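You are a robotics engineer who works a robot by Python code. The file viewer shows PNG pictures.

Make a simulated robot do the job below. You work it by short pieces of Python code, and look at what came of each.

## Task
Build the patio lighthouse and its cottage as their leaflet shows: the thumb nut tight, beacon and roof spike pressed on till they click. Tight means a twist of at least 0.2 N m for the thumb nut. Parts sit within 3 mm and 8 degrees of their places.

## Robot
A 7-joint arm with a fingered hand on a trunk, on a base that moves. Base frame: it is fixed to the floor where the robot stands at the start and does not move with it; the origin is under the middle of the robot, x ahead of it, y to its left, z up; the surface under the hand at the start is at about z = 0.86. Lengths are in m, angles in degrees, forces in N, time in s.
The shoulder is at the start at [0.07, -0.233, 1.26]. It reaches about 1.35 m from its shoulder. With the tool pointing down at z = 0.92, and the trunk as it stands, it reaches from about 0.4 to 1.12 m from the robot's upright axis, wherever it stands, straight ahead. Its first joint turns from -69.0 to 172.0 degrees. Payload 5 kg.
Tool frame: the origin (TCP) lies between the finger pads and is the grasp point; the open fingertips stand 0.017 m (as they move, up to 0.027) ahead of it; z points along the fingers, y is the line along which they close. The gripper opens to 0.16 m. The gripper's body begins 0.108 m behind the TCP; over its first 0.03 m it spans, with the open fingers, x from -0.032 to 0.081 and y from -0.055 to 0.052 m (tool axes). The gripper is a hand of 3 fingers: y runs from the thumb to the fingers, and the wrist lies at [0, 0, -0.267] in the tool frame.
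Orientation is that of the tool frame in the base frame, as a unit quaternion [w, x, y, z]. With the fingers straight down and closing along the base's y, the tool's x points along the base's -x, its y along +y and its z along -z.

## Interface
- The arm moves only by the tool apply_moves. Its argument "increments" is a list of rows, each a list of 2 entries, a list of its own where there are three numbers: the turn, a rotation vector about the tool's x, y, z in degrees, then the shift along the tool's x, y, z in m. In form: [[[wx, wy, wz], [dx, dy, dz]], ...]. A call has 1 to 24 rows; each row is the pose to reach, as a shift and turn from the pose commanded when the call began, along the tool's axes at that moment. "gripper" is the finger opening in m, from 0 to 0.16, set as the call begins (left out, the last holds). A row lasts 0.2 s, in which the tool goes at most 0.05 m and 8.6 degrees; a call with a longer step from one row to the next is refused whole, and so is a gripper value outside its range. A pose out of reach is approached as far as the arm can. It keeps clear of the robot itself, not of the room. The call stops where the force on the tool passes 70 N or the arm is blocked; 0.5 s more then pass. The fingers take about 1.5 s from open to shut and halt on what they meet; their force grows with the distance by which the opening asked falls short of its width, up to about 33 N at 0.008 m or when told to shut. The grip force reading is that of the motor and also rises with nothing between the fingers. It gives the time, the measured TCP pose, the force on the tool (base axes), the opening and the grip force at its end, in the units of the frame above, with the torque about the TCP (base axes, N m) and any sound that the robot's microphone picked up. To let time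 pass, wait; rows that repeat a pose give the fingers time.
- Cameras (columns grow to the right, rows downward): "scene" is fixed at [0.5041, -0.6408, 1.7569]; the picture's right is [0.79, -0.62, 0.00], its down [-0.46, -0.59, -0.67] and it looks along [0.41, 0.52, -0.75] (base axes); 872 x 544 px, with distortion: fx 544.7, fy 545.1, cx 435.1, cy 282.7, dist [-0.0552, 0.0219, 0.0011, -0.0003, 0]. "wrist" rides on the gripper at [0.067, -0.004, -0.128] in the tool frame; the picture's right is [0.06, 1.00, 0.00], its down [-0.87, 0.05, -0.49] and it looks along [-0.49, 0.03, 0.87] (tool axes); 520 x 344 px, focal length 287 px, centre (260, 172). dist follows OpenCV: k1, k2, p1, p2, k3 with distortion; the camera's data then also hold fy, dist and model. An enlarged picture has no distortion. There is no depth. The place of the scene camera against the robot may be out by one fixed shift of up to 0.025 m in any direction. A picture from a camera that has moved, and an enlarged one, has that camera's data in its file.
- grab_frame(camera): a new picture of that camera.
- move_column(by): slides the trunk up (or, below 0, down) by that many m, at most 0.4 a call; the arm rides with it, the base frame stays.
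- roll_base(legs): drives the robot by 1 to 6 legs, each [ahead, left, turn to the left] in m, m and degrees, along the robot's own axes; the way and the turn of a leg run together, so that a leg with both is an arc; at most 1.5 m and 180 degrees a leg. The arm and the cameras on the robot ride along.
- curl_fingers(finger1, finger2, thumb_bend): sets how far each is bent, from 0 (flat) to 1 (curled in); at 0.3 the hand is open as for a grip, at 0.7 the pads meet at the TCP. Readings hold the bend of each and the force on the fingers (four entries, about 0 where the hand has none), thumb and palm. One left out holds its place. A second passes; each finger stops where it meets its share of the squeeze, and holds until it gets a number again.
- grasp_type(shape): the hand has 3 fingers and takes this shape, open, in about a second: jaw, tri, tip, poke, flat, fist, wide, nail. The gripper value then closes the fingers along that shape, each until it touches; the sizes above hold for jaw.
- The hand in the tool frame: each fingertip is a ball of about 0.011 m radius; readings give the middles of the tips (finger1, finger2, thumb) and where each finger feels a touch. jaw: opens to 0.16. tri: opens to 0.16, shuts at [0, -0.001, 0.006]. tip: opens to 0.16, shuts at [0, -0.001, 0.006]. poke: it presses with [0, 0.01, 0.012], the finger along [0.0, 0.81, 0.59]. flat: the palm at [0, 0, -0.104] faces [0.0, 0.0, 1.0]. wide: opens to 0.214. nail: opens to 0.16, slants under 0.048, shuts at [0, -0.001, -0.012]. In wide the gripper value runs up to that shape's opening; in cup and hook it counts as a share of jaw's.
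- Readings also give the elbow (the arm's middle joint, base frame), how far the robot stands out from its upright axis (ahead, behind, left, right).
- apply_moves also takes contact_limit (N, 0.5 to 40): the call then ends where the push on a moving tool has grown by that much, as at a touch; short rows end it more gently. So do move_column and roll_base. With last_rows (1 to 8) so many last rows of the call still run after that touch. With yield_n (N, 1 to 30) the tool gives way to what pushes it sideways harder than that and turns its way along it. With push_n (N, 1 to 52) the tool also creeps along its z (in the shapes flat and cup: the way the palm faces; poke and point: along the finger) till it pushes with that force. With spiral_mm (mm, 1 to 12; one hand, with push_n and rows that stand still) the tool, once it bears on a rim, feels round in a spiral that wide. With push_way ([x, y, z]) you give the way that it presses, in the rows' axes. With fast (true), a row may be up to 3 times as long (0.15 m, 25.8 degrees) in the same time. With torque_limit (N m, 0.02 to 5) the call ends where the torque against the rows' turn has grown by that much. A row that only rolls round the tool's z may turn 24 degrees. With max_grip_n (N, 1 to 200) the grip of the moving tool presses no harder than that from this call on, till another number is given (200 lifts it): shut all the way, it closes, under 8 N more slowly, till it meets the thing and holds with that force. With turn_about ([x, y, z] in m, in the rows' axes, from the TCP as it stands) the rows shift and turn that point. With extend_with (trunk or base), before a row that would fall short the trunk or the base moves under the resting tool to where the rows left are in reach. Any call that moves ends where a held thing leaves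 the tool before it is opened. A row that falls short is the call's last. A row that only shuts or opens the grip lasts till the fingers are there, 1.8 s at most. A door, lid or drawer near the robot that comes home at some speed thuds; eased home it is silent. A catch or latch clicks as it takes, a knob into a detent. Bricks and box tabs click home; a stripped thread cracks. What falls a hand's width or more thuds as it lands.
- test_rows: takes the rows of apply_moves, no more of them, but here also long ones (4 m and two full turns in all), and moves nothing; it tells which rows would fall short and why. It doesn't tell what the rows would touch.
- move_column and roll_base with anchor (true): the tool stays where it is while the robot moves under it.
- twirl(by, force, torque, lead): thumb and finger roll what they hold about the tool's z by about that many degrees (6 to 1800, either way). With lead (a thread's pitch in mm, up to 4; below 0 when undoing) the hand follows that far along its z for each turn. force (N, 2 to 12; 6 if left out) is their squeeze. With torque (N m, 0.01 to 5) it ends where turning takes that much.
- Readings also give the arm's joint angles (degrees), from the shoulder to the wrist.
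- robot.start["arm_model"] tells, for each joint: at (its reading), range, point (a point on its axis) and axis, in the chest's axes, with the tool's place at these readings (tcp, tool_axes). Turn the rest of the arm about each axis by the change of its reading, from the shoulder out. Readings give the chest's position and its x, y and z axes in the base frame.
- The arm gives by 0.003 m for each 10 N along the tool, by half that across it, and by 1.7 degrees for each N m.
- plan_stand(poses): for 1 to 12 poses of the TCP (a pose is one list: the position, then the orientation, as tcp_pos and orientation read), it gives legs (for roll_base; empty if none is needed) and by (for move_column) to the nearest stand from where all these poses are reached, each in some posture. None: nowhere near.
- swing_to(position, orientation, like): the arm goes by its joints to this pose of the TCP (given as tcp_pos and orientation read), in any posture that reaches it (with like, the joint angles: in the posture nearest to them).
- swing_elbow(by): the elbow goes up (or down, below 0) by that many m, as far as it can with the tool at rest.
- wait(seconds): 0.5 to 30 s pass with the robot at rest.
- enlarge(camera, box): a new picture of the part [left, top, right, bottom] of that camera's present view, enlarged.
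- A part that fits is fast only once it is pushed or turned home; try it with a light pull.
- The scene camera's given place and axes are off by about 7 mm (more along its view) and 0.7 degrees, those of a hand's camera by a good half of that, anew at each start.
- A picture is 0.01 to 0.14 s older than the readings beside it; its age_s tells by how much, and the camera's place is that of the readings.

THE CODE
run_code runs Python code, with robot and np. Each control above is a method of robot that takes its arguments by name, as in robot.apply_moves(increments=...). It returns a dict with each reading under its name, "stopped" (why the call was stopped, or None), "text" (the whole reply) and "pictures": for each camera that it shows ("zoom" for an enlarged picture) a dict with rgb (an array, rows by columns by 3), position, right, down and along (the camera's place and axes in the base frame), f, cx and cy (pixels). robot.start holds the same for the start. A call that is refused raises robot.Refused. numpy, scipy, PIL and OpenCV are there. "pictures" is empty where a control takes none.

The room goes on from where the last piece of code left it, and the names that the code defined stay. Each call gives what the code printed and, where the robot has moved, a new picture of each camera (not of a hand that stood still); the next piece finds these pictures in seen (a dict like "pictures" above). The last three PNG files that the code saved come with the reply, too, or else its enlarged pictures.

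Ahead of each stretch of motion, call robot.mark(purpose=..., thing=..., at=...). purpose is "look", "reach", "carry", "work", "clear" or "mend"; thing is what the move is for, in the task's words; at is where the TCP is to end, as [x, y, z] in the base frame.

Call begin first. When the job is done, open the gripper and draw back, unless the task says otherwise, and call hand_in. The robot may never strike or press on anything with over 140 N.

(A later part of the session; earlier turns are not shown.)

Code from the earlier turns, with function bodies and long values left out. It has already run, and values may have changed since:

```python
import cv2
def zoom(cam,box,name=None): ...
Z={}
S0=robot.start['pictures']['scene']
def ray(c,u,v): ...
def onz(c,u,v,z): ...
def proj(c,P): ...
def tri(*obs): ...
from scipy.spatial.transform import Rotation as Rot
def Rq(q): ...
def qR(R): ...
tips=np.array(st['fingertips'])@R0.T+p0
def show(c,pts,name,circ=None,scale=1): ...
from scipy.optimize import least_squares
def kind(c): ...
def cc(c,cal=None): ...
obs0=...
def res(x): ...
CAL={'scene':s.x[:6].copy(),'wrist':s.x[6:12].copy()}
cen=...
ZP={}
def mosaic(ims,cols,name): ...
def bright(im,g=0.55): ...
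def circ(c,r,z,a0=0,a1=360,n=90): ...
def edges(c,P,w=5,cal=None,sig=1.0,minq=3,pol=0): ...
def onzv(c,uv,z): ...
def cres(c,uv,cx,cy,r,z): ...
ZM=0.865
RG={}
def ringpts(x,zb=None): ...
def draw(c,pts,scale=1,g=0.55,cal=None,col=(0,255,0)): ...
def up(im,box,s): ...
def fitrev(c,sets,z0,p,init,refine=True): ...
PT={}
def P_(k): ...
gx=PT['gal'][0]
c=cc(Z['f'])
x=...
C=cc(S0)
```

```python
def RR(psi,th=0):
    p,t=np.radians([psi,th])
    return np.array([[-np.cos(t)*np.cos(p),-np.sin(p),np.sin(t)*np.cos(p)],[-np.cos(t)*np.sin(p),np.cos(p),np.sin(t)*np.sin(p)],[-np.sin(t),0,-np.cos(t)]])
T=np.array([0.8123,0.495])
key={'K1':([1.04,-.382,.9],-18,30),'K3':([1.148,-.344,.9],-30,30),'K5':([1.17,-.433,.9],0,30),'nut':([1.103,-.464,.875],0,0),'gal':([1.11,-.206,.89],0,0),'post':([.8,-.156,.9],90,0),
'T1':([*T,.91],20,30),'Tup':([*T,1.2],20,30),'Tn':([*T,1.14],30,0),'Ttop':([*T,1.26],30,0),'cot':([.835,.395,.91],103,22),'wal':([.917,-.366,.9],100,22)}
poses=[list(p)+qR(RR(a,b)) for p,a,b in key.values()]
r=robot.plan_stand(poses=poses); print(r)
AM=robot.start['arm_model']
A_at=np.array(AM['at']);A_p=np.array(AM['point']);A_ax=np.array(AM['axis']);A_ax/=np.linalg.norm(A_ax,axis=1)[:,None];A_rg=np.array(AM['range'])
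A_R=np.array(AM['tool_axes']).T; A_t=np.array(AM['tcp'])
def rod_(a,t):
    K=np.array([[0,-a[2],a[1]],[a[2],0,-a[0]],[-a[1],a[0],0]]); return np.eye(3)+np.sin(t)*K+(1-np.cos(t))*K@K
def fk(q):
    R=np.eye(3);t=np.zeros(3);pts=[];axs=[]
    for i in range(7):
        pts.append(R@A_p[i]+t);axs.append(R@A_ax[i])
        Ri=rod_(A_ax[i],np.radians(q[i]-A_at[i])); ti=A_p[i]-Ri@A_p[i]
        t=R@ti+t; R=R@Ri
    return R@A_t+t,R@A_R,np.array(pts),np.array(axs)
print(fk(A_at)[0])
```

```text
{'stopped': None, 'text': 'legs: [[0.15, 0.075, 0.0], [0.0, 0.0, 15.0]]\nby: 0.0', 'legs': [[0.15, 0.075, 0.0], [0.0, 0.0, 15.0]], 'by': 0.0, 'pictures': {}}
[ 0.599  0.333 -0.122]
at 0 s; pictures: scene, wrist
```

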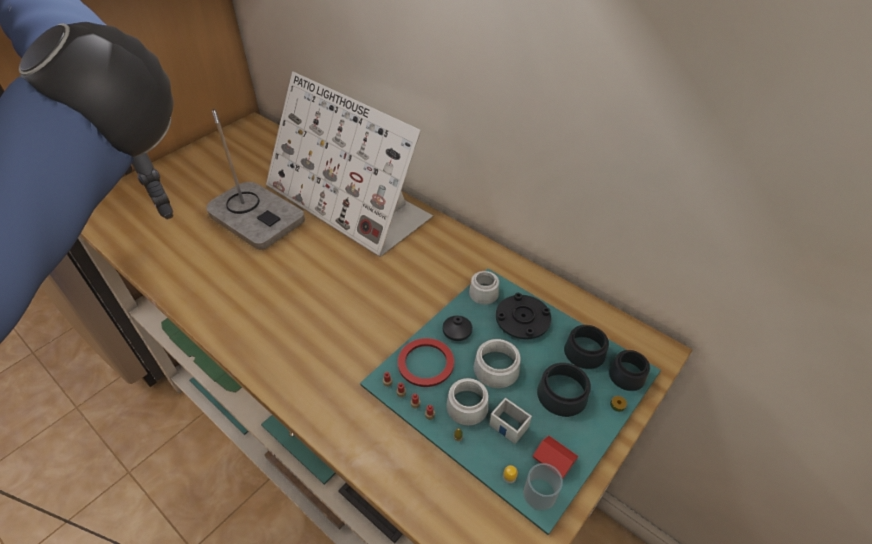

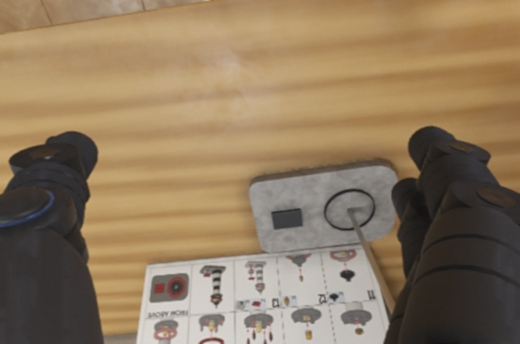

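```python
def ik(p,R,stand,q0,wl=0.0,iters=60):
    x,y,h,zc=stand; Rb=rod_(np.array([0,0,1.]),np.radians(h)); tb=np.array([x,y,zc])
    pl=Rb.T@(np.array(p)-tb); Rl=Rb.T@R; q=np.array(q0,float)
    mid=A_rg.mean(1); half=(A_rg[:,1]-A_rg[:,0])/2
    for it in range(iters):
        t,Rc,pts,axs=fk(q); e=np.r_[pl-t,0.3*Rot.from_matrix(Rl@Rc.T).as_rotvec()]
        J=np.concatenate([np.cross(axs,t-pts).T,0.3*axs.T])
        Ji=J.T@np.linalg.inv(J@J.T+1e-4*np.eye(6))
        u=(q-mid)/half; g=-wl*np.sign(u)*abs(u)**5*(it<iters-12)
        dq=Ji@e+(np.eye(7)-Ji@J)@g; dq*=min(1,0.3/np.abs(dq).max())
        q=np.clip(q+np.degrees(dq),A_rg[:,0],A_rg[:,1])
    t,Rc,pts,axs=fk(q)
    return q,np.linalg.norm(pl-t)+0.3*np.linalg.norm(Rot.from_matrix(Rl@Rc.T).as_rotvec()),pts@Rb.T+tb
def segd(a,b,c,d):
    s=np.linspace(0,1,25)[:,None]; A=a+s*(b-a);B=c+s*(d-c); return np.linalg.norm(A[:,None]-B[None],axis=2).min()
camp=cc(S0)['position']
for stand in [(0.15,0.075,15,1.26),(0.17,0.15,11,1.26),(0.15,0.2,11,1.26),(0.15,0.2,11,1.36),(0.14,0.25,11,1.33)]:
    print(stand)
    for k,(p,a,b) in key.items():
        q,e,pts=ik(p,RR(a,b),stand,A_at,wl=0.3)
        m=np.minimum(q-A_rg[:,0],A_rg[:,1]-q)
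        print('  ',k,np.round(q),'err',round(e,3),'marg',m.min().round(),'elb',pts[3].round(2),'los',round(min(segd(camp,np.array(p),pts[1],pts[3]),segd(camp,np.array(p),pts[3],pts[4])),2))
```

```text
(0.15, 0.075, 15, 1.26)
   K1 [ 85.  78. -90. 106. -70. -28.  56.] err 0.0 marg 14.0 elb [ 0.56 -0.62  1.25] los 0.06
   K3 [  93.   64. -100.   89.  -72.  -26.   68.] err 0.0 marg 12.0 elb [ 0.67 -0.53  1.27] los 0.07
   K5 [ 80.  74. -83.  83. -60. -14.  20.] err 0.0 marg 24.0 elb [ 0.6  -0.59  1.23] los 0.03
   nut [ 101.   61. -115.   63.  -79.   12.   17.] err 0.0 marg 5.0 elb [ 0.68 -0.52  1.3 ] los 0.06
   gal [ 104.   49. -117.   76.  -76.   13.   42.] err 0.0 marg 8.0 elb [ 0.75 -0.42  1.34] los 0.04
   post [ 111.   65. -116.  127.  -79.    3.  -15.] err 0.0 marg 5.0 elb [ 0.65 -0.55  1.34] los 0.04
   T1 [ 106.   -3. -112.  100.  -69.  -18.   98.] err 0.0 marg 15.0 elb [0.78 0.07 1.4 ] los 0.09
   Tup [ 131.   -1. -108.   98.  -68.    9.   95.] err 0.0 marg 16.0 elb [0.67 0.02 1.62] los 0.12
   Tn [ 126.   -6. -116.   79.  -67.   41.   70.] err 0.0 marg 17.0 elb [0.69 0.07 1.58] los 0.13
   Ttop [ 136.   -9. -120.   73.  -68.   54.   65.] err 0.0 marg 14.0 elb [0.62 0.08 1.64] los 0.16
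   cot [  95.   21. -100.   99.  -59.    7.   -8.] err 0.0 marg 25.0 elb [ 0.83 -0.16  1.31] los 0.05
   wal [ 95.  81. -99.  94. -79.  21. -71.] err 0.0 marg 5.0 elb [ 0.53 -0.63  1.27] los 0.06
(0.17, 0.15, 11, 1.26)
   K1 [ 82.  79. -86. 103. -67. -26.  48.] err 0.0 marg 17.0 elb [ 0.52 -0.57  1.25] los 0.08
   K3 [ 91.  64. -97.  88. -70. -26.  61.] err 0.0 marg 14.0 elb [ 0.64 -0.5   1.26] los 0.1
   K5 [ 80.  72. -83.  79. -59. -11.  14.] err 0.0 marg 25.0 elb [ 0.58 -0.54  1.23] los 0.05
   nut [ 100.   59. -115.   57.  -79.   13.   10.] err 0.0 marg 5.0 elb [ 0.68 -0.46  1.3 ] los 0.09
   gal [ 104.   49. -117.   76.  -76.   13.   37.] err 0.0 marg 8.0 elb [ 0.73 -0.39  1.34] los 0.07
   post [ 110.   69. -116.  126.  -81.    2.  -23.] err 0.0 marg 3.0 elb [ 0.6  -0.52  1.33] los 0.01
   T1 [ 108.   -2. -113.  108.  -68.  -20.  100.] err 0.0 marg 16.0 elb [0.8  0.09 1.42] los 0.11
   Tup [ 133.    2. -106.  107.  -67.    7.   97.] err 0.0 marg 17.0 elb [0.68 0.03 1.64] los 0.13
   Tn [ 128.   -2. -113.   89.  -66.   38.   73.] err 0.0 marg 18.0 elb [0.71 0.07 1.59] los 0.13
   Ttop [ 137.   -4. -115.   84.  -67.   50.   68.] err 0.0 marg 17.0 elb [0.64 0.08 1.66] los 0.16
   cot [  96.   24. -100.  106.  -59.    7.   -9.] err 0.0 marg 25.0 elb [ 0.83 -0.16  1.31] los 0.04
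   wal [  99.   79. -104.   89.  -81.   23.  -79.] err 0.0 marg 3.0 elb [ 0.52 -0.58  1.27] los 0.03
(0.15, 0.2, 11, 1.26)
   K1 [ 80.  80. -84.  97. -65. -23.  41.] err 0.0 marg 19.0 elb [ 0.49 -0.53  1.24] los 0.1
   K3 [ 88.  65. -93.  82. -68. -25.  54.] err 0.0 marg 16.0 elb [ 0.61 -0.45  1.25] los 0.12
   K5 [ 81.  71. -83.  71. -58.  -7.   8.] err 0.0 marg 26.0 elb [ 0.57 -0.49  1.23] los 0.06
   nut [  98.   55. -116.   44.  -80.   17.    0.] err 0.0 marg 4.0 elb [ 0.69 -0.38  1.29] los 0.14
   gal [ 103.   50. -117.   69.  -77.   14.   30.] err 0.0 marg 7.0 elb [ 0.71 -0.34  1.33] los 0.11
   post [ 110.   73. -114.  122.  -83.    2.  -31.] err 0.0 marg 1.0 elb [ 0.55 -0.5   1.31] los 0.03
   T1 [ 107.    4. -113.  112.  -67.  -21.   98.] err 0.0 marg 17.0 elb [0.79 0.08 1.42] los 0.12
   Tup [ 133.    8. -107.  110.  -67.    6.   95.] err 0.0 marg 17.0 elb [0.68 0.03 1.64] los 0.14
   Tn [ 128.    3. -114.   93.  -66.   37.   71.] err 0.0 marg 18.0 elb [0.7  0.08 1.6 ] los 0.15
   Ttop [ 137.    1. -116.   87.  -68.   49.   66.] err 0.0 marg 16.0 elb [0.64 0.08 1.67] los 0.18
   cot [  96.   29. -100.  107.  -60.    8.  -12.] err 0.0 marg 24.0 elb [ 0.8  -0.15  1.31] los 0.04
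   wal [ 103.   78. -109.   81.  -83.   26.  -86.] err 0.0 marg 1.0 elb [ 0.51 -0.52  1.28] los 0.01
(0.15, 0.2, 11, 1.36)
   K1 [ 67.  78. -80.  95. -55. -25.  38.] err 0.0 marg 29.0 elb [ 0.5  -0.52  1.31] los 0.09
   K3 [ 75.  64. -85.  79. -62. -29.  49.] err 0.0 marg 22.0 elb [ 0.62 -0.45  1.29] los 0.12
   K5 [ 70.  69. -79.  68. -50.  -7.   6.] err 0.0 marg 34.0 elb [ 0.57 -0.48  1.29] los 0.06
   nut [  87.   54. -109.   40.  -75.   15.   -1.] err 0.0 marg 9.0 elb [ 0.69 -0.37  1.33] los 0.15
   gal [  92.   49. -111.   66.  -73.    9.   29.] err 0.0 marg 11.0 elb [ 0.72 -0.34  1.36] los 0.12
   post [  92.   72. -107.  119.  -77.   -6.  -33.] err 0.0 marg 7.0 elb [ 0.56 -0.49  1.36] los 0.03
   T1 [  96.    4. -113.  108.  -68.  -31.   94.] err 0.0 marg 16.0 elb [0.81 0.08 1.4 ] los 0.13
   Tup [ 125.    6. -109.  113.  -66.   -3.   98.] err 0.0 marg 18.0 elb [0.72 0.05 1.68] los 0.17
   Tn [ 119.    3. -113.   95.  -66.   28.   73.] err 0.0 marg 18.0 elb [0.74 0.08 1.63] los 0.17
   Ttop [ 129.    3. -114.   92.  -67.   39.   70.] err 0.0 marg 17.0 elb [0.69 0.08 1.71] los 0.18
   cot [ 86.  29. -99. 104. -59.   1. -18.] err 0.0 marg 25.0 elb [ 0.8  -0.15  1.32] los 0.01
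   wal [  87.   77. -101.   78.  -74.   24.  -87.] err 0.0 marg 10.0 elb [ 0.52 -0.51  1.34] los 0.01
(0.14, 0.25, 11, 1.33)
   K1 [ 69.  80. -80.  91. -55. -22.  34.] err 0.0 marg 29.0 elb [ 0.48 -0.48  1.29] los 0.11
   K3 [ 77.  66. -85.  75. -62. -26.  45.] err 0.0 marg 22.0 elb [ 0.6  -0.41  1.28] los 0.13
   K5 [ 73.  69. -80.  62. -52.  -4.   1.] err 0.0 marg 32.0 elb [ 0.57 -0.43  1.27] los 0.07
   nut [  89.   48. -120.   24.  -75.   28.   -8.] err 0.0 marg 9.0 elb [ 0.72 -0.28  1.3 ] los 0.19
   gal [  95.   50. -112.   62.  -75.   11.   23.] err 0.0 marg 9.0 elb [ 0.7  -0.3   1.35] los 0.15
   post [  95.   76. -106.  117.  -80.   -4.  -39.] err 0.0 marg 4.0 elb [ 0.51 -0.46  1.34] los 0.06
   T1 [  99.   10. -114.  114.  -68.  -30.   94.] err 0.0 marg 16.0 elb [0.8  0.08 1.41] los 0.13
   Tup [ 128.   12. -109.  117.  -67.   -2.   95.] err 0.0 marg 17.0 elb [0.7  0.04 1.66] los 0.17
   Tn [ 122.    8. -114.   99.  -66.   29.   71.] err 0.0 marg 18.0 elb [0.73 0.08 1.62] los 0.17
   Ttop [ 132.    7. -115.   95.  -67.   40.   68.] err 0.0 marg 17.0 elb [0.67 0.08 1.7 ] los 0.19
   cot [ 89.  34. -99. 107. -60.   4. -19.] err 0.0 marg 24.0 elb [ 0.78 -0.15  1.32] los 0.02
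   wal [  94.   76. -108.   71.  -78.   27.  -93.] err 0.0 marg 6.0 elb [ 0.52 -0.46  1.33] los 0.03
at 0 s; pictures: none, as the robot has not moved
```

```python
LAST={'r':robot.start}
def upd(r,quiet=False):
    if 'tcp_pos' in r: LAST['r']=r
    if not quiet: rep(r)
    return r
def pose():
    r=LAST['r']; return np.array(r['tcp_pos'],float),Rq(r['orientation'])
def angs(R):
    psi=np.degrees(np.arctan2(-R[0,1],R[1,1])); e=Rot.from_matrix(RR(psi).T@R).as_rotvec(degrees=True)
    return np.round([psi,-e[1],e[0]],2)
def rep(r):
    print('t',r.get('clock'),'stop:',r.get('stopped'),'p',r.get('tcp_pos'),'yaw/tilt/roll',angs(Rq(r['orientation'])),'F',r.get('wrist_force'),'M',r.get('wrist_torque'),'gap',r.get('finger_gap'),'gf',r.get('grasp_force'))
    known=('clock','tcp_pos','orientation','wrist_force','wrist_torque','finger_gap','grasp_force','shape','bend','finger forces','fingertips','joint angles','elbow','trunk travel','robot x','stands out','chest')
    for l in r['text'].split('\n'):
        if l.strip() and not l.startswith(known): print('   |',l)
def full(): print(LAST['r']['text'])
def plan(wps,step=0.048,astep=8.2,rnd=0.06,acc=0.02,vend=None):
    """wps: list of (p,R or None[,step]); rounded path from the present pose, sampled into rows (absolute poses)"""
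    p0,R0=pose(); Ps=[p0];Rs=[R0];St=[]
    for w in wps:
        Ps.append(np.array(w[0],float)); Rs.append(w[1]); St.append(w[2] if len(w)>2 else step)
    Ps=np.array(Ps); L=np.linalg.norm(np.diff(Ps,axis=0),axis=1); 
    if Rs[-1] is None: Rs[-1]=[r for r in Rs if r is not None][-1]
    idx=[i for i,r in enumerate(Rs) if r is not None]; cum=np.r_[0,np.cumsum(np.maximum(L,1e-4))]
    from scipy.spatial.transform import Slerp
    sl=Slerp(cum[idx],Rot.from_matrix([Rs[i] for i in idx]))
    s=np.linspace(0,cum[-1],1200); lin=lambda s:np.stack([np.interp(s,cum,Ps[:,k]) for k in range(3)],-1)
    P=lin(s)
    for i in range(1,len(Ps)-1):
        d=min(rnd,L[i-1]*(0.5 if i>1 else 0.6),L[i]*(0.5 if i<len(Ps)-2 else 0.6))
        if d<1e-4: continue
        m=abs(s-cum[i])<d; u=((s[m]-cum[i]+d)/(2*d))[:,None]
        P[m]=(1-u)**2*lin(cum[i]-d)+2*u*(1-u)*Ps[i]+u**2*lin(cum[i]+d)
    Q=sl(s); ds=np.linalg.norm(np.diff(P,axis=0),axis=1); da=np.degrees((Q[:-1].inv()*Q[1:]).magnitude())
    de=np.maximum(ds,da*step/astep)+1e-9
    seg=np.clip(np.searchsorted(cum,s[:-1],side='right')-1,0,len(St)-1)
    v=np.r_[np.array(St)[seg],0.]; v[0]=0; v[-1]=0 if vend is None else vend
    for i in range(1,len(v)): v[i]=min(v[i],np.sqrt(v[i-1]**2+2*acc*de[i-1]))
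    for i in range(len(v)-2,-1,-1): v[i]=min(v[i],np.sqrt(v[i+1]**2+2*acc*de[i]))
    t=np.r_[0,np.cumsum(2*de/(v[:-1]+v[1:]+1e-12))]; n=max(1,int(np.ceil(t[-1]-1e-6)))
    sk=np.interp(np.arange(1,n+1)*t[-1]/n,t,s)
    return [(np.array([np.interp(x,s,P[:,k]) for k in range(3)]),sl(min(x,cum[-1])).as_matrix()) for x in sk]
def rows_of(pl,p0=None,R0=None):
    if p0 is None: p0,R0=pose()
    return [[[float(a) for a in Rot.from_matrix(R0.T@R).as_rotvec(degrees=True)],[float(a) for a in R0.T@(p-p0)]] for p,R in pl]
def go(wps,step=0.048,rnd=0.06,acc=0.02,hold=0,test=False,quiet=False,**kw):
    pl=plan(wps,step=step,rnd=rnd,acc=acc); pl=pl+[pl[-1]]*hold
    if len(pl)>24: raise ValueError('rows %d'%len(pl))
    if test: print(len(pl),robot.test_rows(increments=rows_of(pl))['text']); return
    return upd(robot.apply_moves(increments=rows_of(pl),**kw),quiet)
PIC={}
def snap(name,cam='wrist',box=None):
    r=robot.grab_frame(camera=cam) if box is None else robot.enlarge(camera=cam,box=[int(round(b)) for b in box])
    c=dict(r['pictures'][cam if box is None else 'zoom']); c['tcp'],c['R']=pose(); c['tips']=np.array(LAST['r']['fingertips']); PIC[name]=c; return c
snap('start_w'); snap('start_wz',box=[290,160,410,260])
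robot.mark(purpose='reach',thing='largest black tower ring',at=[1.04,-0.382,0.9])
upd(robot.move_column(by=0.08))
snap('col_w'); snap('col_wz',box=[220,110,420,300])
upd(robot.roll_base(legs=[[0.157,0.155,11]],anchor=True)); full()
snap('drv_w'); snap('drv_wz',box=[220,110,420,300])
mosaic([PIC['col_w']['rgb'],PIC['drv_w']['rgb'],PIC['col_wz']['rgb'],PIC['drv_wz']['rgb']],2,'l1.png')
```

```text
t 1.6 stop: None p [0.6101, 0.3323, 1.2115] yaw/tilt/roll [-0.   -0.11  0.  ] F [0.2, 0.6, -0.4] M [0.0, 0.0, 0.02] gap 0.1597 gf 0.0
t 6.7 stop: None p [0.6099, 0.3308, 1.2126] yaw/tilt/roll [ 0.11 -0.34 -0.11] F [0.5, -0.4, -0.1] M [-0.03, -0.01, 0.0] gap 0.1598 gf 0.0
clock: 6.7
tcp_pos: [0.6099, 0.3308, 1.2126]
orientation: [-0.003, -0.001, 1.0, 0.001]
wrist_force: [0.5, -0.4, -0.1]
wrist_torque: [-0.03, -0.01, 0.0]
finger_gap: 0.1598
grasp_force: 0.0
shape: jaw
bend: [0.3, 0.3, 0.3]
finger forces: [0.1, 0.0, 0.0, 0.1, 0.0, 0.0]
fingertips: [[0.0151, 0.0901, 0.0062], [-0.0147, 0.0903, 0.0058], [0.0007, -0.0919, 0.005]]
joint angles: [116.4, 16.1, -84.9, 126.6, -84.1, 27.7, 124.0]
elbow: [0.7581, -0.07, 1.5845]
trunk travel left (down, up): [-0.729, 0.211]
robot x, y, heading: [0.1431, 0.1705, 10.9]
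stands out: [0.663, 0.28, 0.28, 0.439]
chest position: [0.1487, 0.1675, 1.3387]
chest axes: [[0.9817, 0.1903, -0.0038], [-0.1903, 0.9817, 0.0022], [0.0042, -0.0014, 1.0]]
at 7 s; pictures: scene, wrist, l1.png
```

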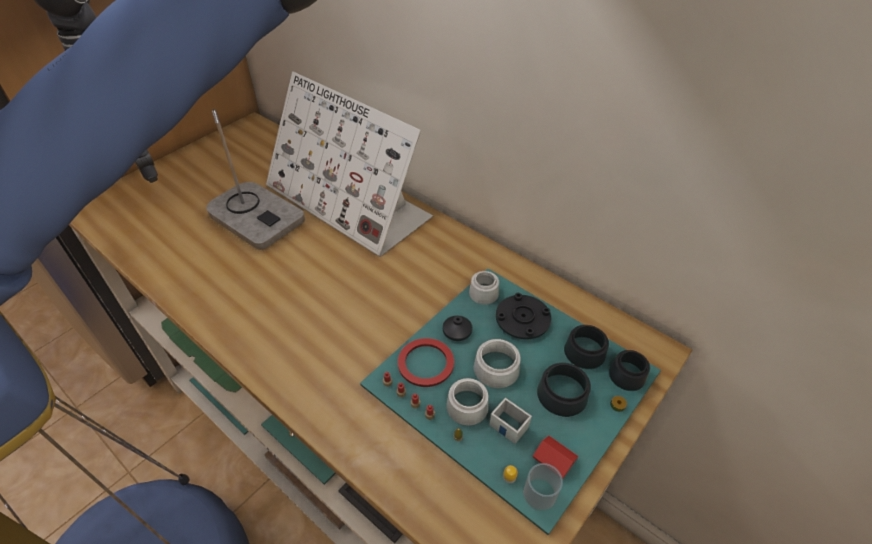

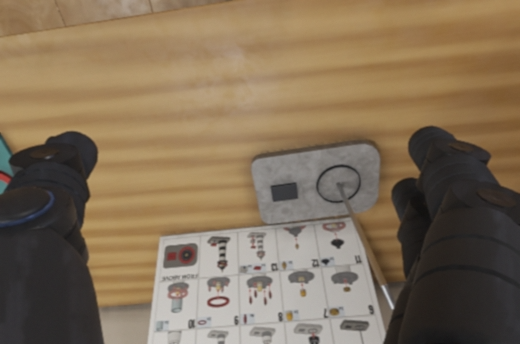

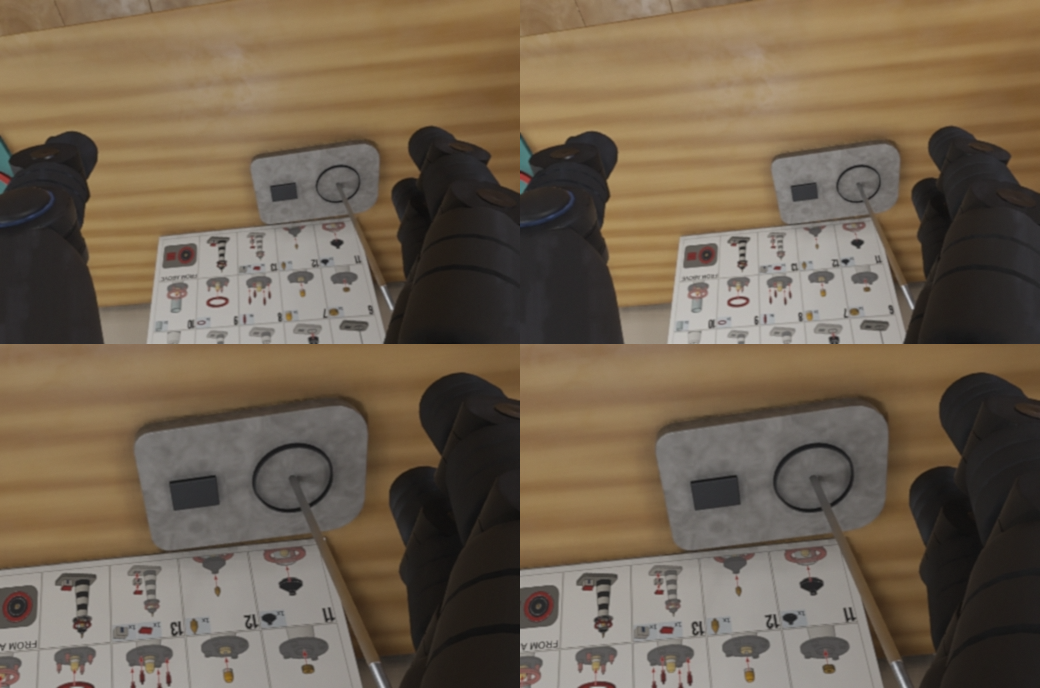

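```python
R=RR(-18,30); g=np.array([1.0405,-0.382,ZM+0.03])
hov=g-0.14*R[:,2]
go([([0.78,0.0,1.15],None),(hov,R)],test=True)
robot.mark(purpose='reach',thing='largest black tower ring',at=list(g))
go([([0.78,0.0,1.15],None),(hov,R)],rnd=0.2,gripper=0.125); full()
c=snap('K1h'); z=snap('K1hz',box=[150,20,370,170])
allr=sum([ringpts(RG[k]) for k in ['K1','W2','K3','W4','K5','W6']],[])
mosaic([draw(c,allr,scale=2)],1,'l1.png'); mosaic([draw(z,allr,scale=2)],1,'l2.png')
```

```text
20 every row is in reach
fingertips at the last pose, as now bent (base frame): [[0.991, -0.271, 1.007], [1.016, -0.279, 1.022], [0.946, -0.448, 1.016]]
t 11.8 stop: None p [0.9725, -0.3606, 1.0214] yaw/tilt/roll [-18.    30.05   0.05] F [0.1, -0.2, 0.2] M [0.01, 0.0, -0.01] gap 0.1235 gf 0.1
   | joints allow a turn about the tool's z of: [110.0, -220.0]
clock: 11.8
tcp_pos: [0.9725, -0.3606, 1.0214]
orientation: [0.256, 0.151, 0.954, -0.041]
wrist_force: [0.1, -0.2, 0.2]
wrist_torque: [0.01, 0.0, -0.01]
finger_gap: 0.1235
grasp_force: 0.1
shape: jaw
bend: [0.39, 0.39, 0.4]
finger forces: [0.0, 0.0, 0.0, 0.0, 0.0, 0.0]
fingertips: [[0.0151, 0.073, 0.0071], [-0.015, 0.073, 0.0071], [0.0008, -0.0741, 0.005]]
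joint angles: [123.7, 81.1, -126.9, 111.6, -68.3, -22.5, 55.2]
elbow: [0.4661, -0.5666, 1.3832]
joints allow a turn about the tool's z of: [110.0, -220.0]
trunk travel left (down, up): [-0.729, 0.211]
robot x, y, heading: [0.143, 0.1704, 10.9]
stands out: [0.781, 0.28, 0.28, 0.878]
chest position: [0.148, 0.1626, 1.3363]
chest axes: [[0.9818, 0.1901, -0.0028], [-0.1901, 0.9817, 0.0062], [0.0039, -0.0055, 1.0]]
at 12 s; pictures: scene, wrist, l1.png, l2.png
```

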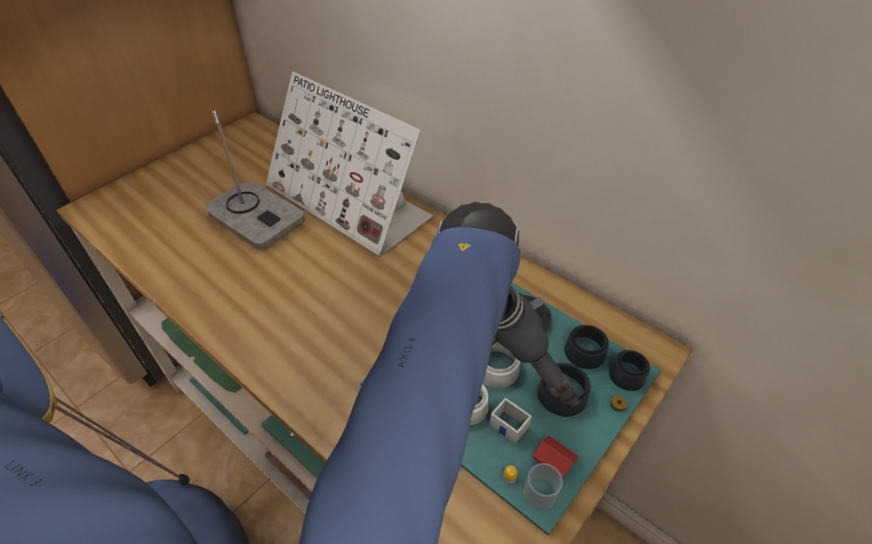

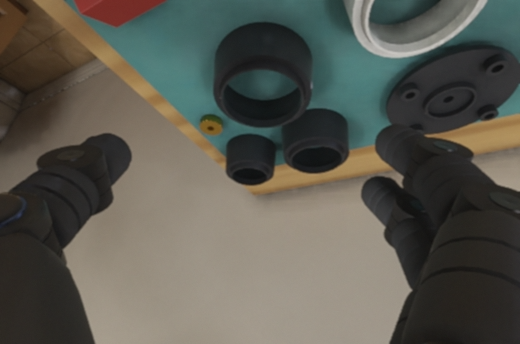

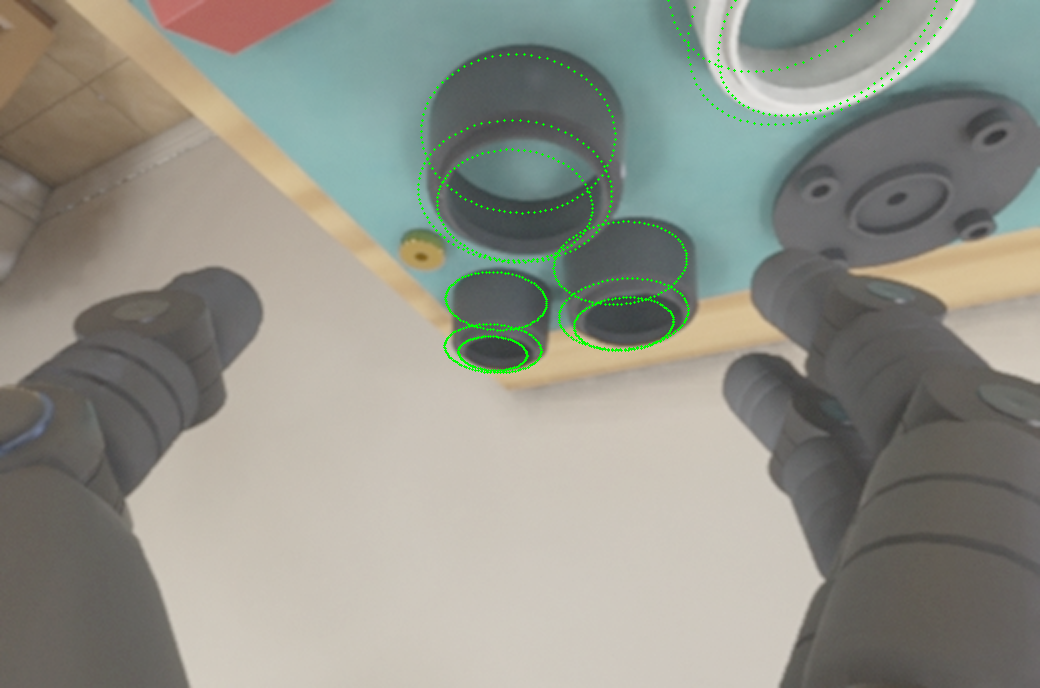

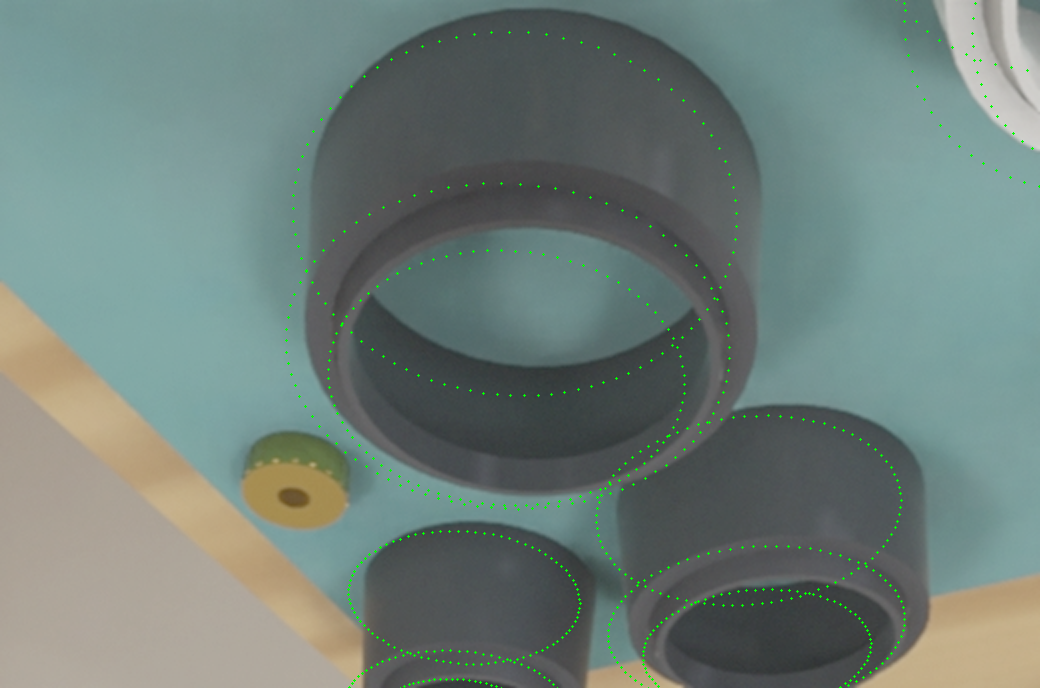

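```python
snap('K1hg',box=[370,30,520,150]); snap('K1hw',box=[320,0,500,90]); snap('K1hk',box=[180,90,360,200])
PAR={};PRI={};OBS=[]
def par(n,v,s=None,m=None):
    PAR[n]=float(v)
    if s: PRI[n]=(float(v if m is None else m),s)
for i in range(6):
    par('s%d'%i,CAL['scene'][i],[.014,.014,.014,.008,.008,.008][i],0); par('w%d'%i,CAL['wrist'][i],[.003,.003,.003,.005,.005,.005][i],0)
RN=['K1','W2','K3','W4','K5','W6']
for k in RN: par(k+'x',RG[k][0]); par(k+'y',RG[k][1])
par('zm',0.865,0.005); par('H',.038); par('lip',.006); par('ra',.0475); par('rb',.003); par('rc',.009)
par('Tx',T[0]);par('Ty',T[1]);par('zb',.8805,.005);par('bro',.041);par('bri',.038);par('bh',.005,.002);par('rodz',1.142)
par('galx',1.1103);par('galy',-.2062);par('galz',.011);par('galr',.0576);par('gala',59.4);par('sockR',.0475);par('sockh',.009);par('sockr',.0044)
par('nutx',1.1029);par('nuty',-.4637);par('nuth',.0112);par('nutr',.0137)
par('padx',.8345);par('pady',.395);par('pada',13);par('padl',.048);par('padw',.0335);par('padh',.005,.002)
def ringc(k,w):
    i=RN.index(k)
    if w=='b': return lambda P:(P[k+'x'],P[k+'y'],P['ra']-i*P['rb'],P['zm'])
    if w=='s': return lambda P:(P[k+'x'],P[k+'y'],P['ra']-(i+1)*P['rb'],P['zm']+P['H'])
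    if w=='i': return lambda P:(P[k+'x'],P[k+'y'],P['ra']-(i+1)*P['rb']-P['rc'],P['zm']+P['H']+P['lip'])
def calof(P): return {'scene':np.array([P['s%d'%i] for i in range(6)]),'wrist':np.array([P['w%d'%i] for i in range(6)])}
def addc(c,fn,uv,mm=0.2,tag=''):
    uv=np.array(uv,float).reshape(-1,2)
    if len(uv)==0: return
    x,y,r,z=fn(PAR); d=(np.array([x,y,z])-c['position'])@c['along']
    OBS.append(dict(c=c,k='c',fn=fn,uv=uv,sg=c['f']*mm*1e-3/d*np.sqrt(max(1,len(uv)/5)),tag=tag,mmpx=1e3*d/c['f']))
def addp(c,fn,uv,mm=0.4,tag=''):
    d=(np.array(fn(PAR))-c['position'])@c['along']
    OBS.append(dict(c=c,k='p',fn=fn,uv=np.array(uv,float),sg=c['f']*mm*1e-3/d,tag=tag,mmpx=1e3*d/c['f']))
def ores(o,P,cal,cache):
    c=o['c']; C=cache.get(id(c))
    if C is None: C=cache[id(c)]=cc(c,cal)
    if o['k']=='c': return cres(C,o['uv'],*o['fn'](P))
    if o['k']=='l':
        a,b=proj(C,np.array(o['fn'](P))); t=(b-a)/np.linalg.norm(b-a); d=o['uv']-a; return d[:,0]*t[1]-d[:,1]*t[0]
    return proj(C,np.array(o['fn'](P)))-o['uv']
class Spy(dict):
    def __getitem__(s,k): s.used.add(k); return dict.__getitem__(s,k)
def solve(free=None,show=(),verbose=True,iters=8):
    global CAL
    deps=[]
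    for o in OBS:
        sp=Spy(PAR); sp.used=set(); o['fn'](sp); deps.append(sp.used|{('s' if kind(o['c'])=='scene' else 'w')+str(i) for i in range(6)})
    names=[n for n in (free or PAR) if any(n in d for d in deps)]; ix={n:i for i,n in enumerate(names)}
    act=[(o,[n for n in d if n in ix]) for o,d in zip(OBS,deps)]; act=[a for a in act if a[1]]
    for it in range(iters):
        A=np.zeros((len(names),)*2);b=np.zeros(len(names)); cal=calof(PAR); cache={}; alt={}
        for n in names:
            P=dict(PAR);P[n]+=1e-6; alt[n]=(P,calof(P),{} if (len(n)==2 and n[0] in 'sw' and n[1].isdigit()) else cache)
        for o,d in act:
            r=ores(o,PAR,cal,cache); J=np.stack([(ores(o,*alt[n])-r)/1e-6 for n in d],1)
            w=1/(1+(r*o['mmpx']/(0.6 if it>2 else 5))**2)**(0.5 if o['k']=='p' else 1)/o['sg']**2; ii=[ix[n] for n in d]
            A[np.ix_(ii,ii)]+=J.T@(J*w[:,None]); b[ii]+=J.T@(r*w); o['r']=r
        for n,(m,s) in PRI.items():
            if n in ix: A[ix[n],ix[n]]+=1/s**2; b[ix[n]]+=(PAR[n]-m)/s**2
        A+=np.eye(len(names))*1e-2
        dx=-np.linalg.solve(A,b)
        for n in names: PAR[n]+=dx[ix[n]]
    CAL=calof(PAR); sd=np.sqrt(np.diag(np.linalg.inv(A)))
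    if verbose: print('resid mm:',' '.join('%s:%.2f'%(o['tag'],np.median(abs(o['r']))*o['mmpx']) for o,d in act if np.median(abs(o['r']))*o['mmpx']>0.3))
    print(' '.join('%s=%.4f(%.1f)'%(n,PAR[n],sd[ix[n]]*1e3) for n in (show or names) if n in ix))
def arc(c,fn,side=None,span=80,w=4,n=40,pol=0,minq=3,sig=1.0):
    x,y,r,z=fn(PAR); p=cc(c)['position']; ac=np.degrees(np.arctan2(p[1]-y,p[0]-x))
    a0,a1=(0,360) if side is None else (ac+side-span,ac+side+span)
    return edges(c,circ((x,y),r,z,a0,a1,n),w,pol=pol,minq=minq,sig=sig)
for k in RN:
    for w in 'bsi': addc(ZP[k],ringc(k,w),RG[k+'_e'][w],tag=k+w)
def padc(sx,sy):
    def f(P):
        a=np.radians(P['pada']); return np.array([P['padx']+sx*P['padw']/2*np.cos(a)-sy*P['padl']/2*np.sin(a),P['pady']+sx*P['padw']/2*np.sin(a)+sy*P['padl']/2*np.cos(a),P['zb']+P['padh']])
    return f
foot=lambda P:(P['Tx'],P['Ty'],P['zb']); top=lambda P:(P['Tx'],P['Ty'],P['rodz'])
for n,c,u,v in obs0: addp(c,{'rod':foot,'p1':padc(-1,1),'p2':padc(1,1),'p3':padc(1,-1),'p4':padc(-1,-1)}[n],(u,v),1.0,n)
addp(Z['rodtop'],top,(386,210),0.4,'rodtop')
def sock(i):
    return lambda P:(P['galx']+P['sockR']*np.cos(np.radians(P['gala']-90*i)),P['galy']+P['sockR']*np.sin(np.radians(P['gala']-90*i)),P['zm']+P['galz']+P['sockh'])
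for i,uv in enumerate([(398,112),(615,226),(488,385),(267,263)]): addp(ZP['gal'],sock(i),uv,.3,'sock')
nutt=lambda P:(P['nutx'],P['nuty'],P['zm']+P['nuth'])
addp(ZP['nut'],nutt,(435.5,264.5),.3,'nut'); addp(PIC['K1hz'],nutt,(293.5/2,497/2),.5,'nutw')
addc(ZP['nut'],lambda P:(P['nutx'],P['nuty'],P['nutr'],P['zm']),[(367,280),(385,318),(435,338),(470,327)],.4)
addc(ZP['nut'],lambda P:(P['nutx'],P['nuty'],P['nutr'],P['zm']+P['nuth']),[(420,214),(375,255),(445,315),(494,275),(465,228)],.4)
addc(PIC['K1hz'],ringc('K1','b'),np.array([(537,8),(312,180),(761,190),(400,52),(680,55)])/2,1,'tmp')
addc(PIC['K1hz'],ringc('K1','i'),np.array([(530,227),(350,345),(712,360),(530,490)])/2,1,'tmp')
addc(PIC['K1hz'],ringc('K3','b'),np.array([(790,404),(900,445),(922,480)])/2,1,'tmp')
addp(Z['t'],lambda P:tips[2],(415,432),3,'thumb')
solve()
mosaic([draw(PIC[k],[circ(f(PAR),*f(PAR)[2:]) for f in [ringc(k,w) for k in RN for w in 'bsi']]+[[sock(i)(PAR) for i in range(4)]],scale=2) for k in ['K1hz','K1hg','K1hw','K1hk']],2,'l1.png')
```

```text
resid mm: K5i:1.29 p1:0.39 p1:0.37 p3:0.47 thumb:0.89
s0=0.0099(3.5) w0=0.0007(2.8) s1=0.0040(3.3) w1=-0.0017(2.3) s2=0.0092(4.8) w2=0.0005(2.4) s3=0.0183(2.1) w3=0.0016(4.0) s4=0.0094(2.3) w4=0.0026(4.1) s5=0.0035(1.8) w5=-0.0021(4.0) K1x=1.0361(3.4) K1y=-0.3786(3.0) W2x=0.9793(3.1) W2y=-0.2597(2.9) K3x=1.1431(3.9) K3y=-0.3410(3.1) W4x=0.8808(2.7) W4y=-0.2871(2.9) K5x=1.1643(4.1) K5y=-0.4289(3.2) W6x=1.0908(3.4) W6y=-0.1002(3.1) zm=0.8677(3.0) H=0.0381(0.3) lip=0.0058(0.2) ra=0.0471(0.3) rb=0.0030(0.0) rc=0.0092(0.1) Tx=0.8103(2.7) Ty=0.4911(4.0) zb=0.8844(3.3) rodz=1.1432(3.4) galx=1.1093(6185.5) galy=-0.2014(4602.4) galz=0.0086(8375.9) gala=59.3439(241.6) sockR=0.0476(494.2) sockh=0.0066(8375.9) nutx=1.0981(3.8) nuty=-0.4592(3.3) nuth=0.0107(0.7) nutr=0.0136(0.2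) padx=0.8332(2.6) pady=0.3924(3.6) pada=12.9630(868.3) padl=0.0478(0.9) padw=0.0332(0.9) padh=0.0052(1.4)
at 12 s; pictures: none, as the robot has not moved
```

View /workdir/runs/start0/l1.png

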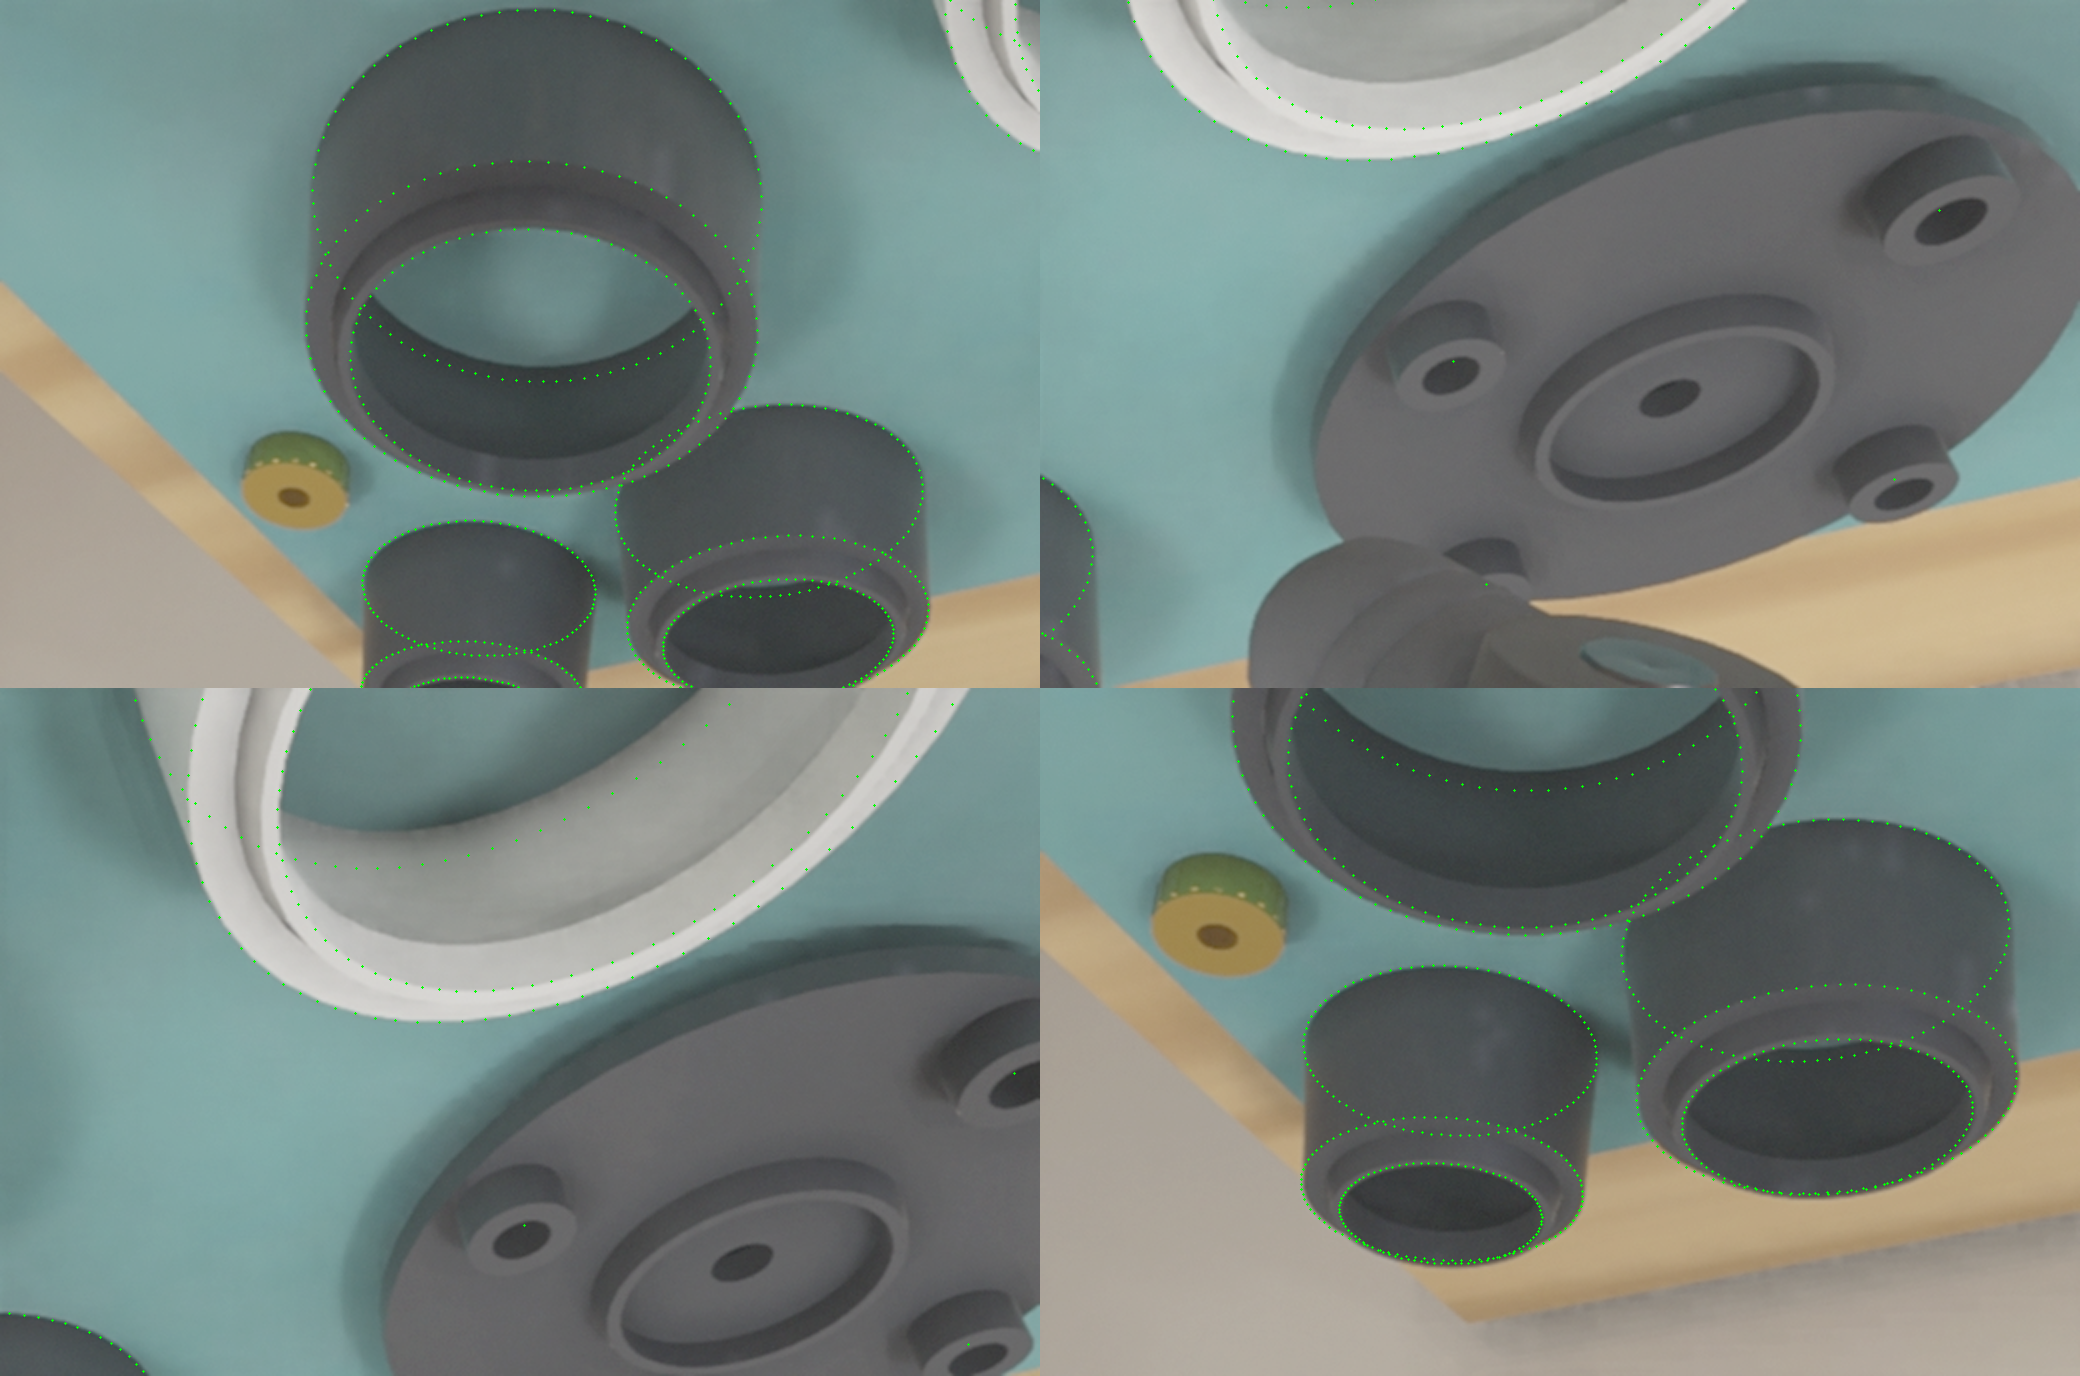

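```python
OBS[:]=[o for o in OBS if o['tag'] not in('tmp','K5i')]
c=PIC['K1hz']
addc(c,ringc('K1','b'),arc(c,ringc('K1','b'),0,80,3),tag='wK1b'); addc(c,ringc('K1','i'),arc(c,ringc('K1','i'),0,55,3),tag='wK1i'); addc(c,ringc('K1','s'),arc(c,ringc('K1','s'),0,180,2),tag='wK1s')
c=PIC['K1hk']
addc(c,ringc('K5','b'),arc(c,ringc('K5','b'),0,80,3),tag='wK5b'); addc(c,ringc('K5','s'),arc(c,ringc('K5','s'),0,180,2),tag='wK5s'); addc(c,ringc('K3','s'),arc(c,ringc('K3','s'),0,180,2),tag='wK3s');addc(c,ringc('K3','b'),arc(c,ringc('K3','b'),30,50,3),tag='wK3b')
c=PIC['K1hw']; addc(c,ringc('W2','s'),arc(c,ringc('W2','s'),0,180,3,n=90),tag='wW2s')
for i,uv in [(0,(863,494)),(2,(411,375)),(3,(910,221))]: addp(PIC['K1hg'],sock(i),np.array(uv)/2-.25,.3,'wsock')
galc=lambda P:(P['galx'],P['galy'],P['zm']+P['galz'])
addp(PIC['K1hg'],galc,np.array((630,398))/2-.25,.3,'wgalc'); addp(ZP['gal'],galc,(438,266.5),.3,'galc')
solve(show=['galz','sockh'],verbose=False)
galo=lambda P:(P['galx'],P['galy'],P['galr'],P['zm']+P['galz'])
par('galt',.005); galu=lambda P:(P['galx'],P['galy'],P['galr'],P['zm']+P['galz']-P['galt'])
addc(ZP['gal'],galo,arc(ZP['gal'],galo,0,180,4,n=90),tag='galo'); addc(PIC['K1hg'],galo,arc(PIC['K1hg'],galo,0,120,4,n=60),tag='wgalo')
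addc(ZP['gal'],galu,[(455,452),(360,437),(540,438)],.5,'galu'); addc(PIC['K1hg'],galu,np.array([(820,85),(640,110),(450,205)])/2,.5,'galu')
bro=lambda P:(P['Tx'],P['Ty'],P['bro'],P['zb']+P['bh']); bri=lambda P:(P['Tx'],P['Ty'],P['bri'],P['zb']+P['bh'])
brob=lambda P:(P['Tx'],P['Ty'],P['bro'],P['zb']); brib=lambda P:(P['Tx'],P['Ty'],P['bri'],P['zb'])
for c in [Z['base'],PIC['start_wz'],PIC['col_wz'],PIC['drv_wz']]:
    for it in range(2):
        e=[(bro,arc(c,bro,180,70,6-3*it,pol=1)),(brob,arc(c,brob,0,70,6-3*it,pol=1)),(bri,arc(c,bri,0,70,6-3*it,pol=-1)),(brib,arc(c,brib,180,70,6-3*it,pol=-1))]
        break
    print([len(u) for f,u in e])
mosaic([draw(c,[circ(f(PAR),*f(PAR)[2:]) for f in [bro,brob,bri,brib]]+[[padc(a,b)(PAR) for a in(-1,1) for b in(-1,1)],top(PAR)],scale=s) for c,s in [(Z['base'],1),(PIC['start_wz'],1.58),(PIC['col_wz'],1.58),(PIC['drv_wz'],1.58)]],2,'l1.png')
snap('tipT',box=[70,115,160,195]); snap('tipF',box=[345,115,450,225])
def ball(c,i,r=.011):
    C=cc(c); p=c['tcp']+c['R']@c['tips'][i]; d=p-C['position']; L=np.linalg.norm(d); d/=L
    a=np.cross(d,C['right']);a/=np.linalg.norm(a);b=np.cross(d,a);t=np.linspace(0,2*np.pi,50)[:,None]
    return p-d*r*r/L+r*np.sqrt(1-r*r/L/L)*(np.cos(t)*a+np.sin(t)*b)
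mosaic([draw(PIC['tipT'],[ball(PIC['tipT'],2)],scale=1.6),draw(PIC['tipF'],[ball(PIC['tipF'],0),ball(PIC['tipF'],1)],scale=1.6)],2,'l2.png')
```

```text
galz=0.0133(0.8) sockh=0.0090(0.3)
[0, 0, 0, 3]
[0, 2, 0, 2]
[37, 40, 40, 38]
[38, 40, 40, 38]
at 12 s; pictures: l1.png, l2.png
```

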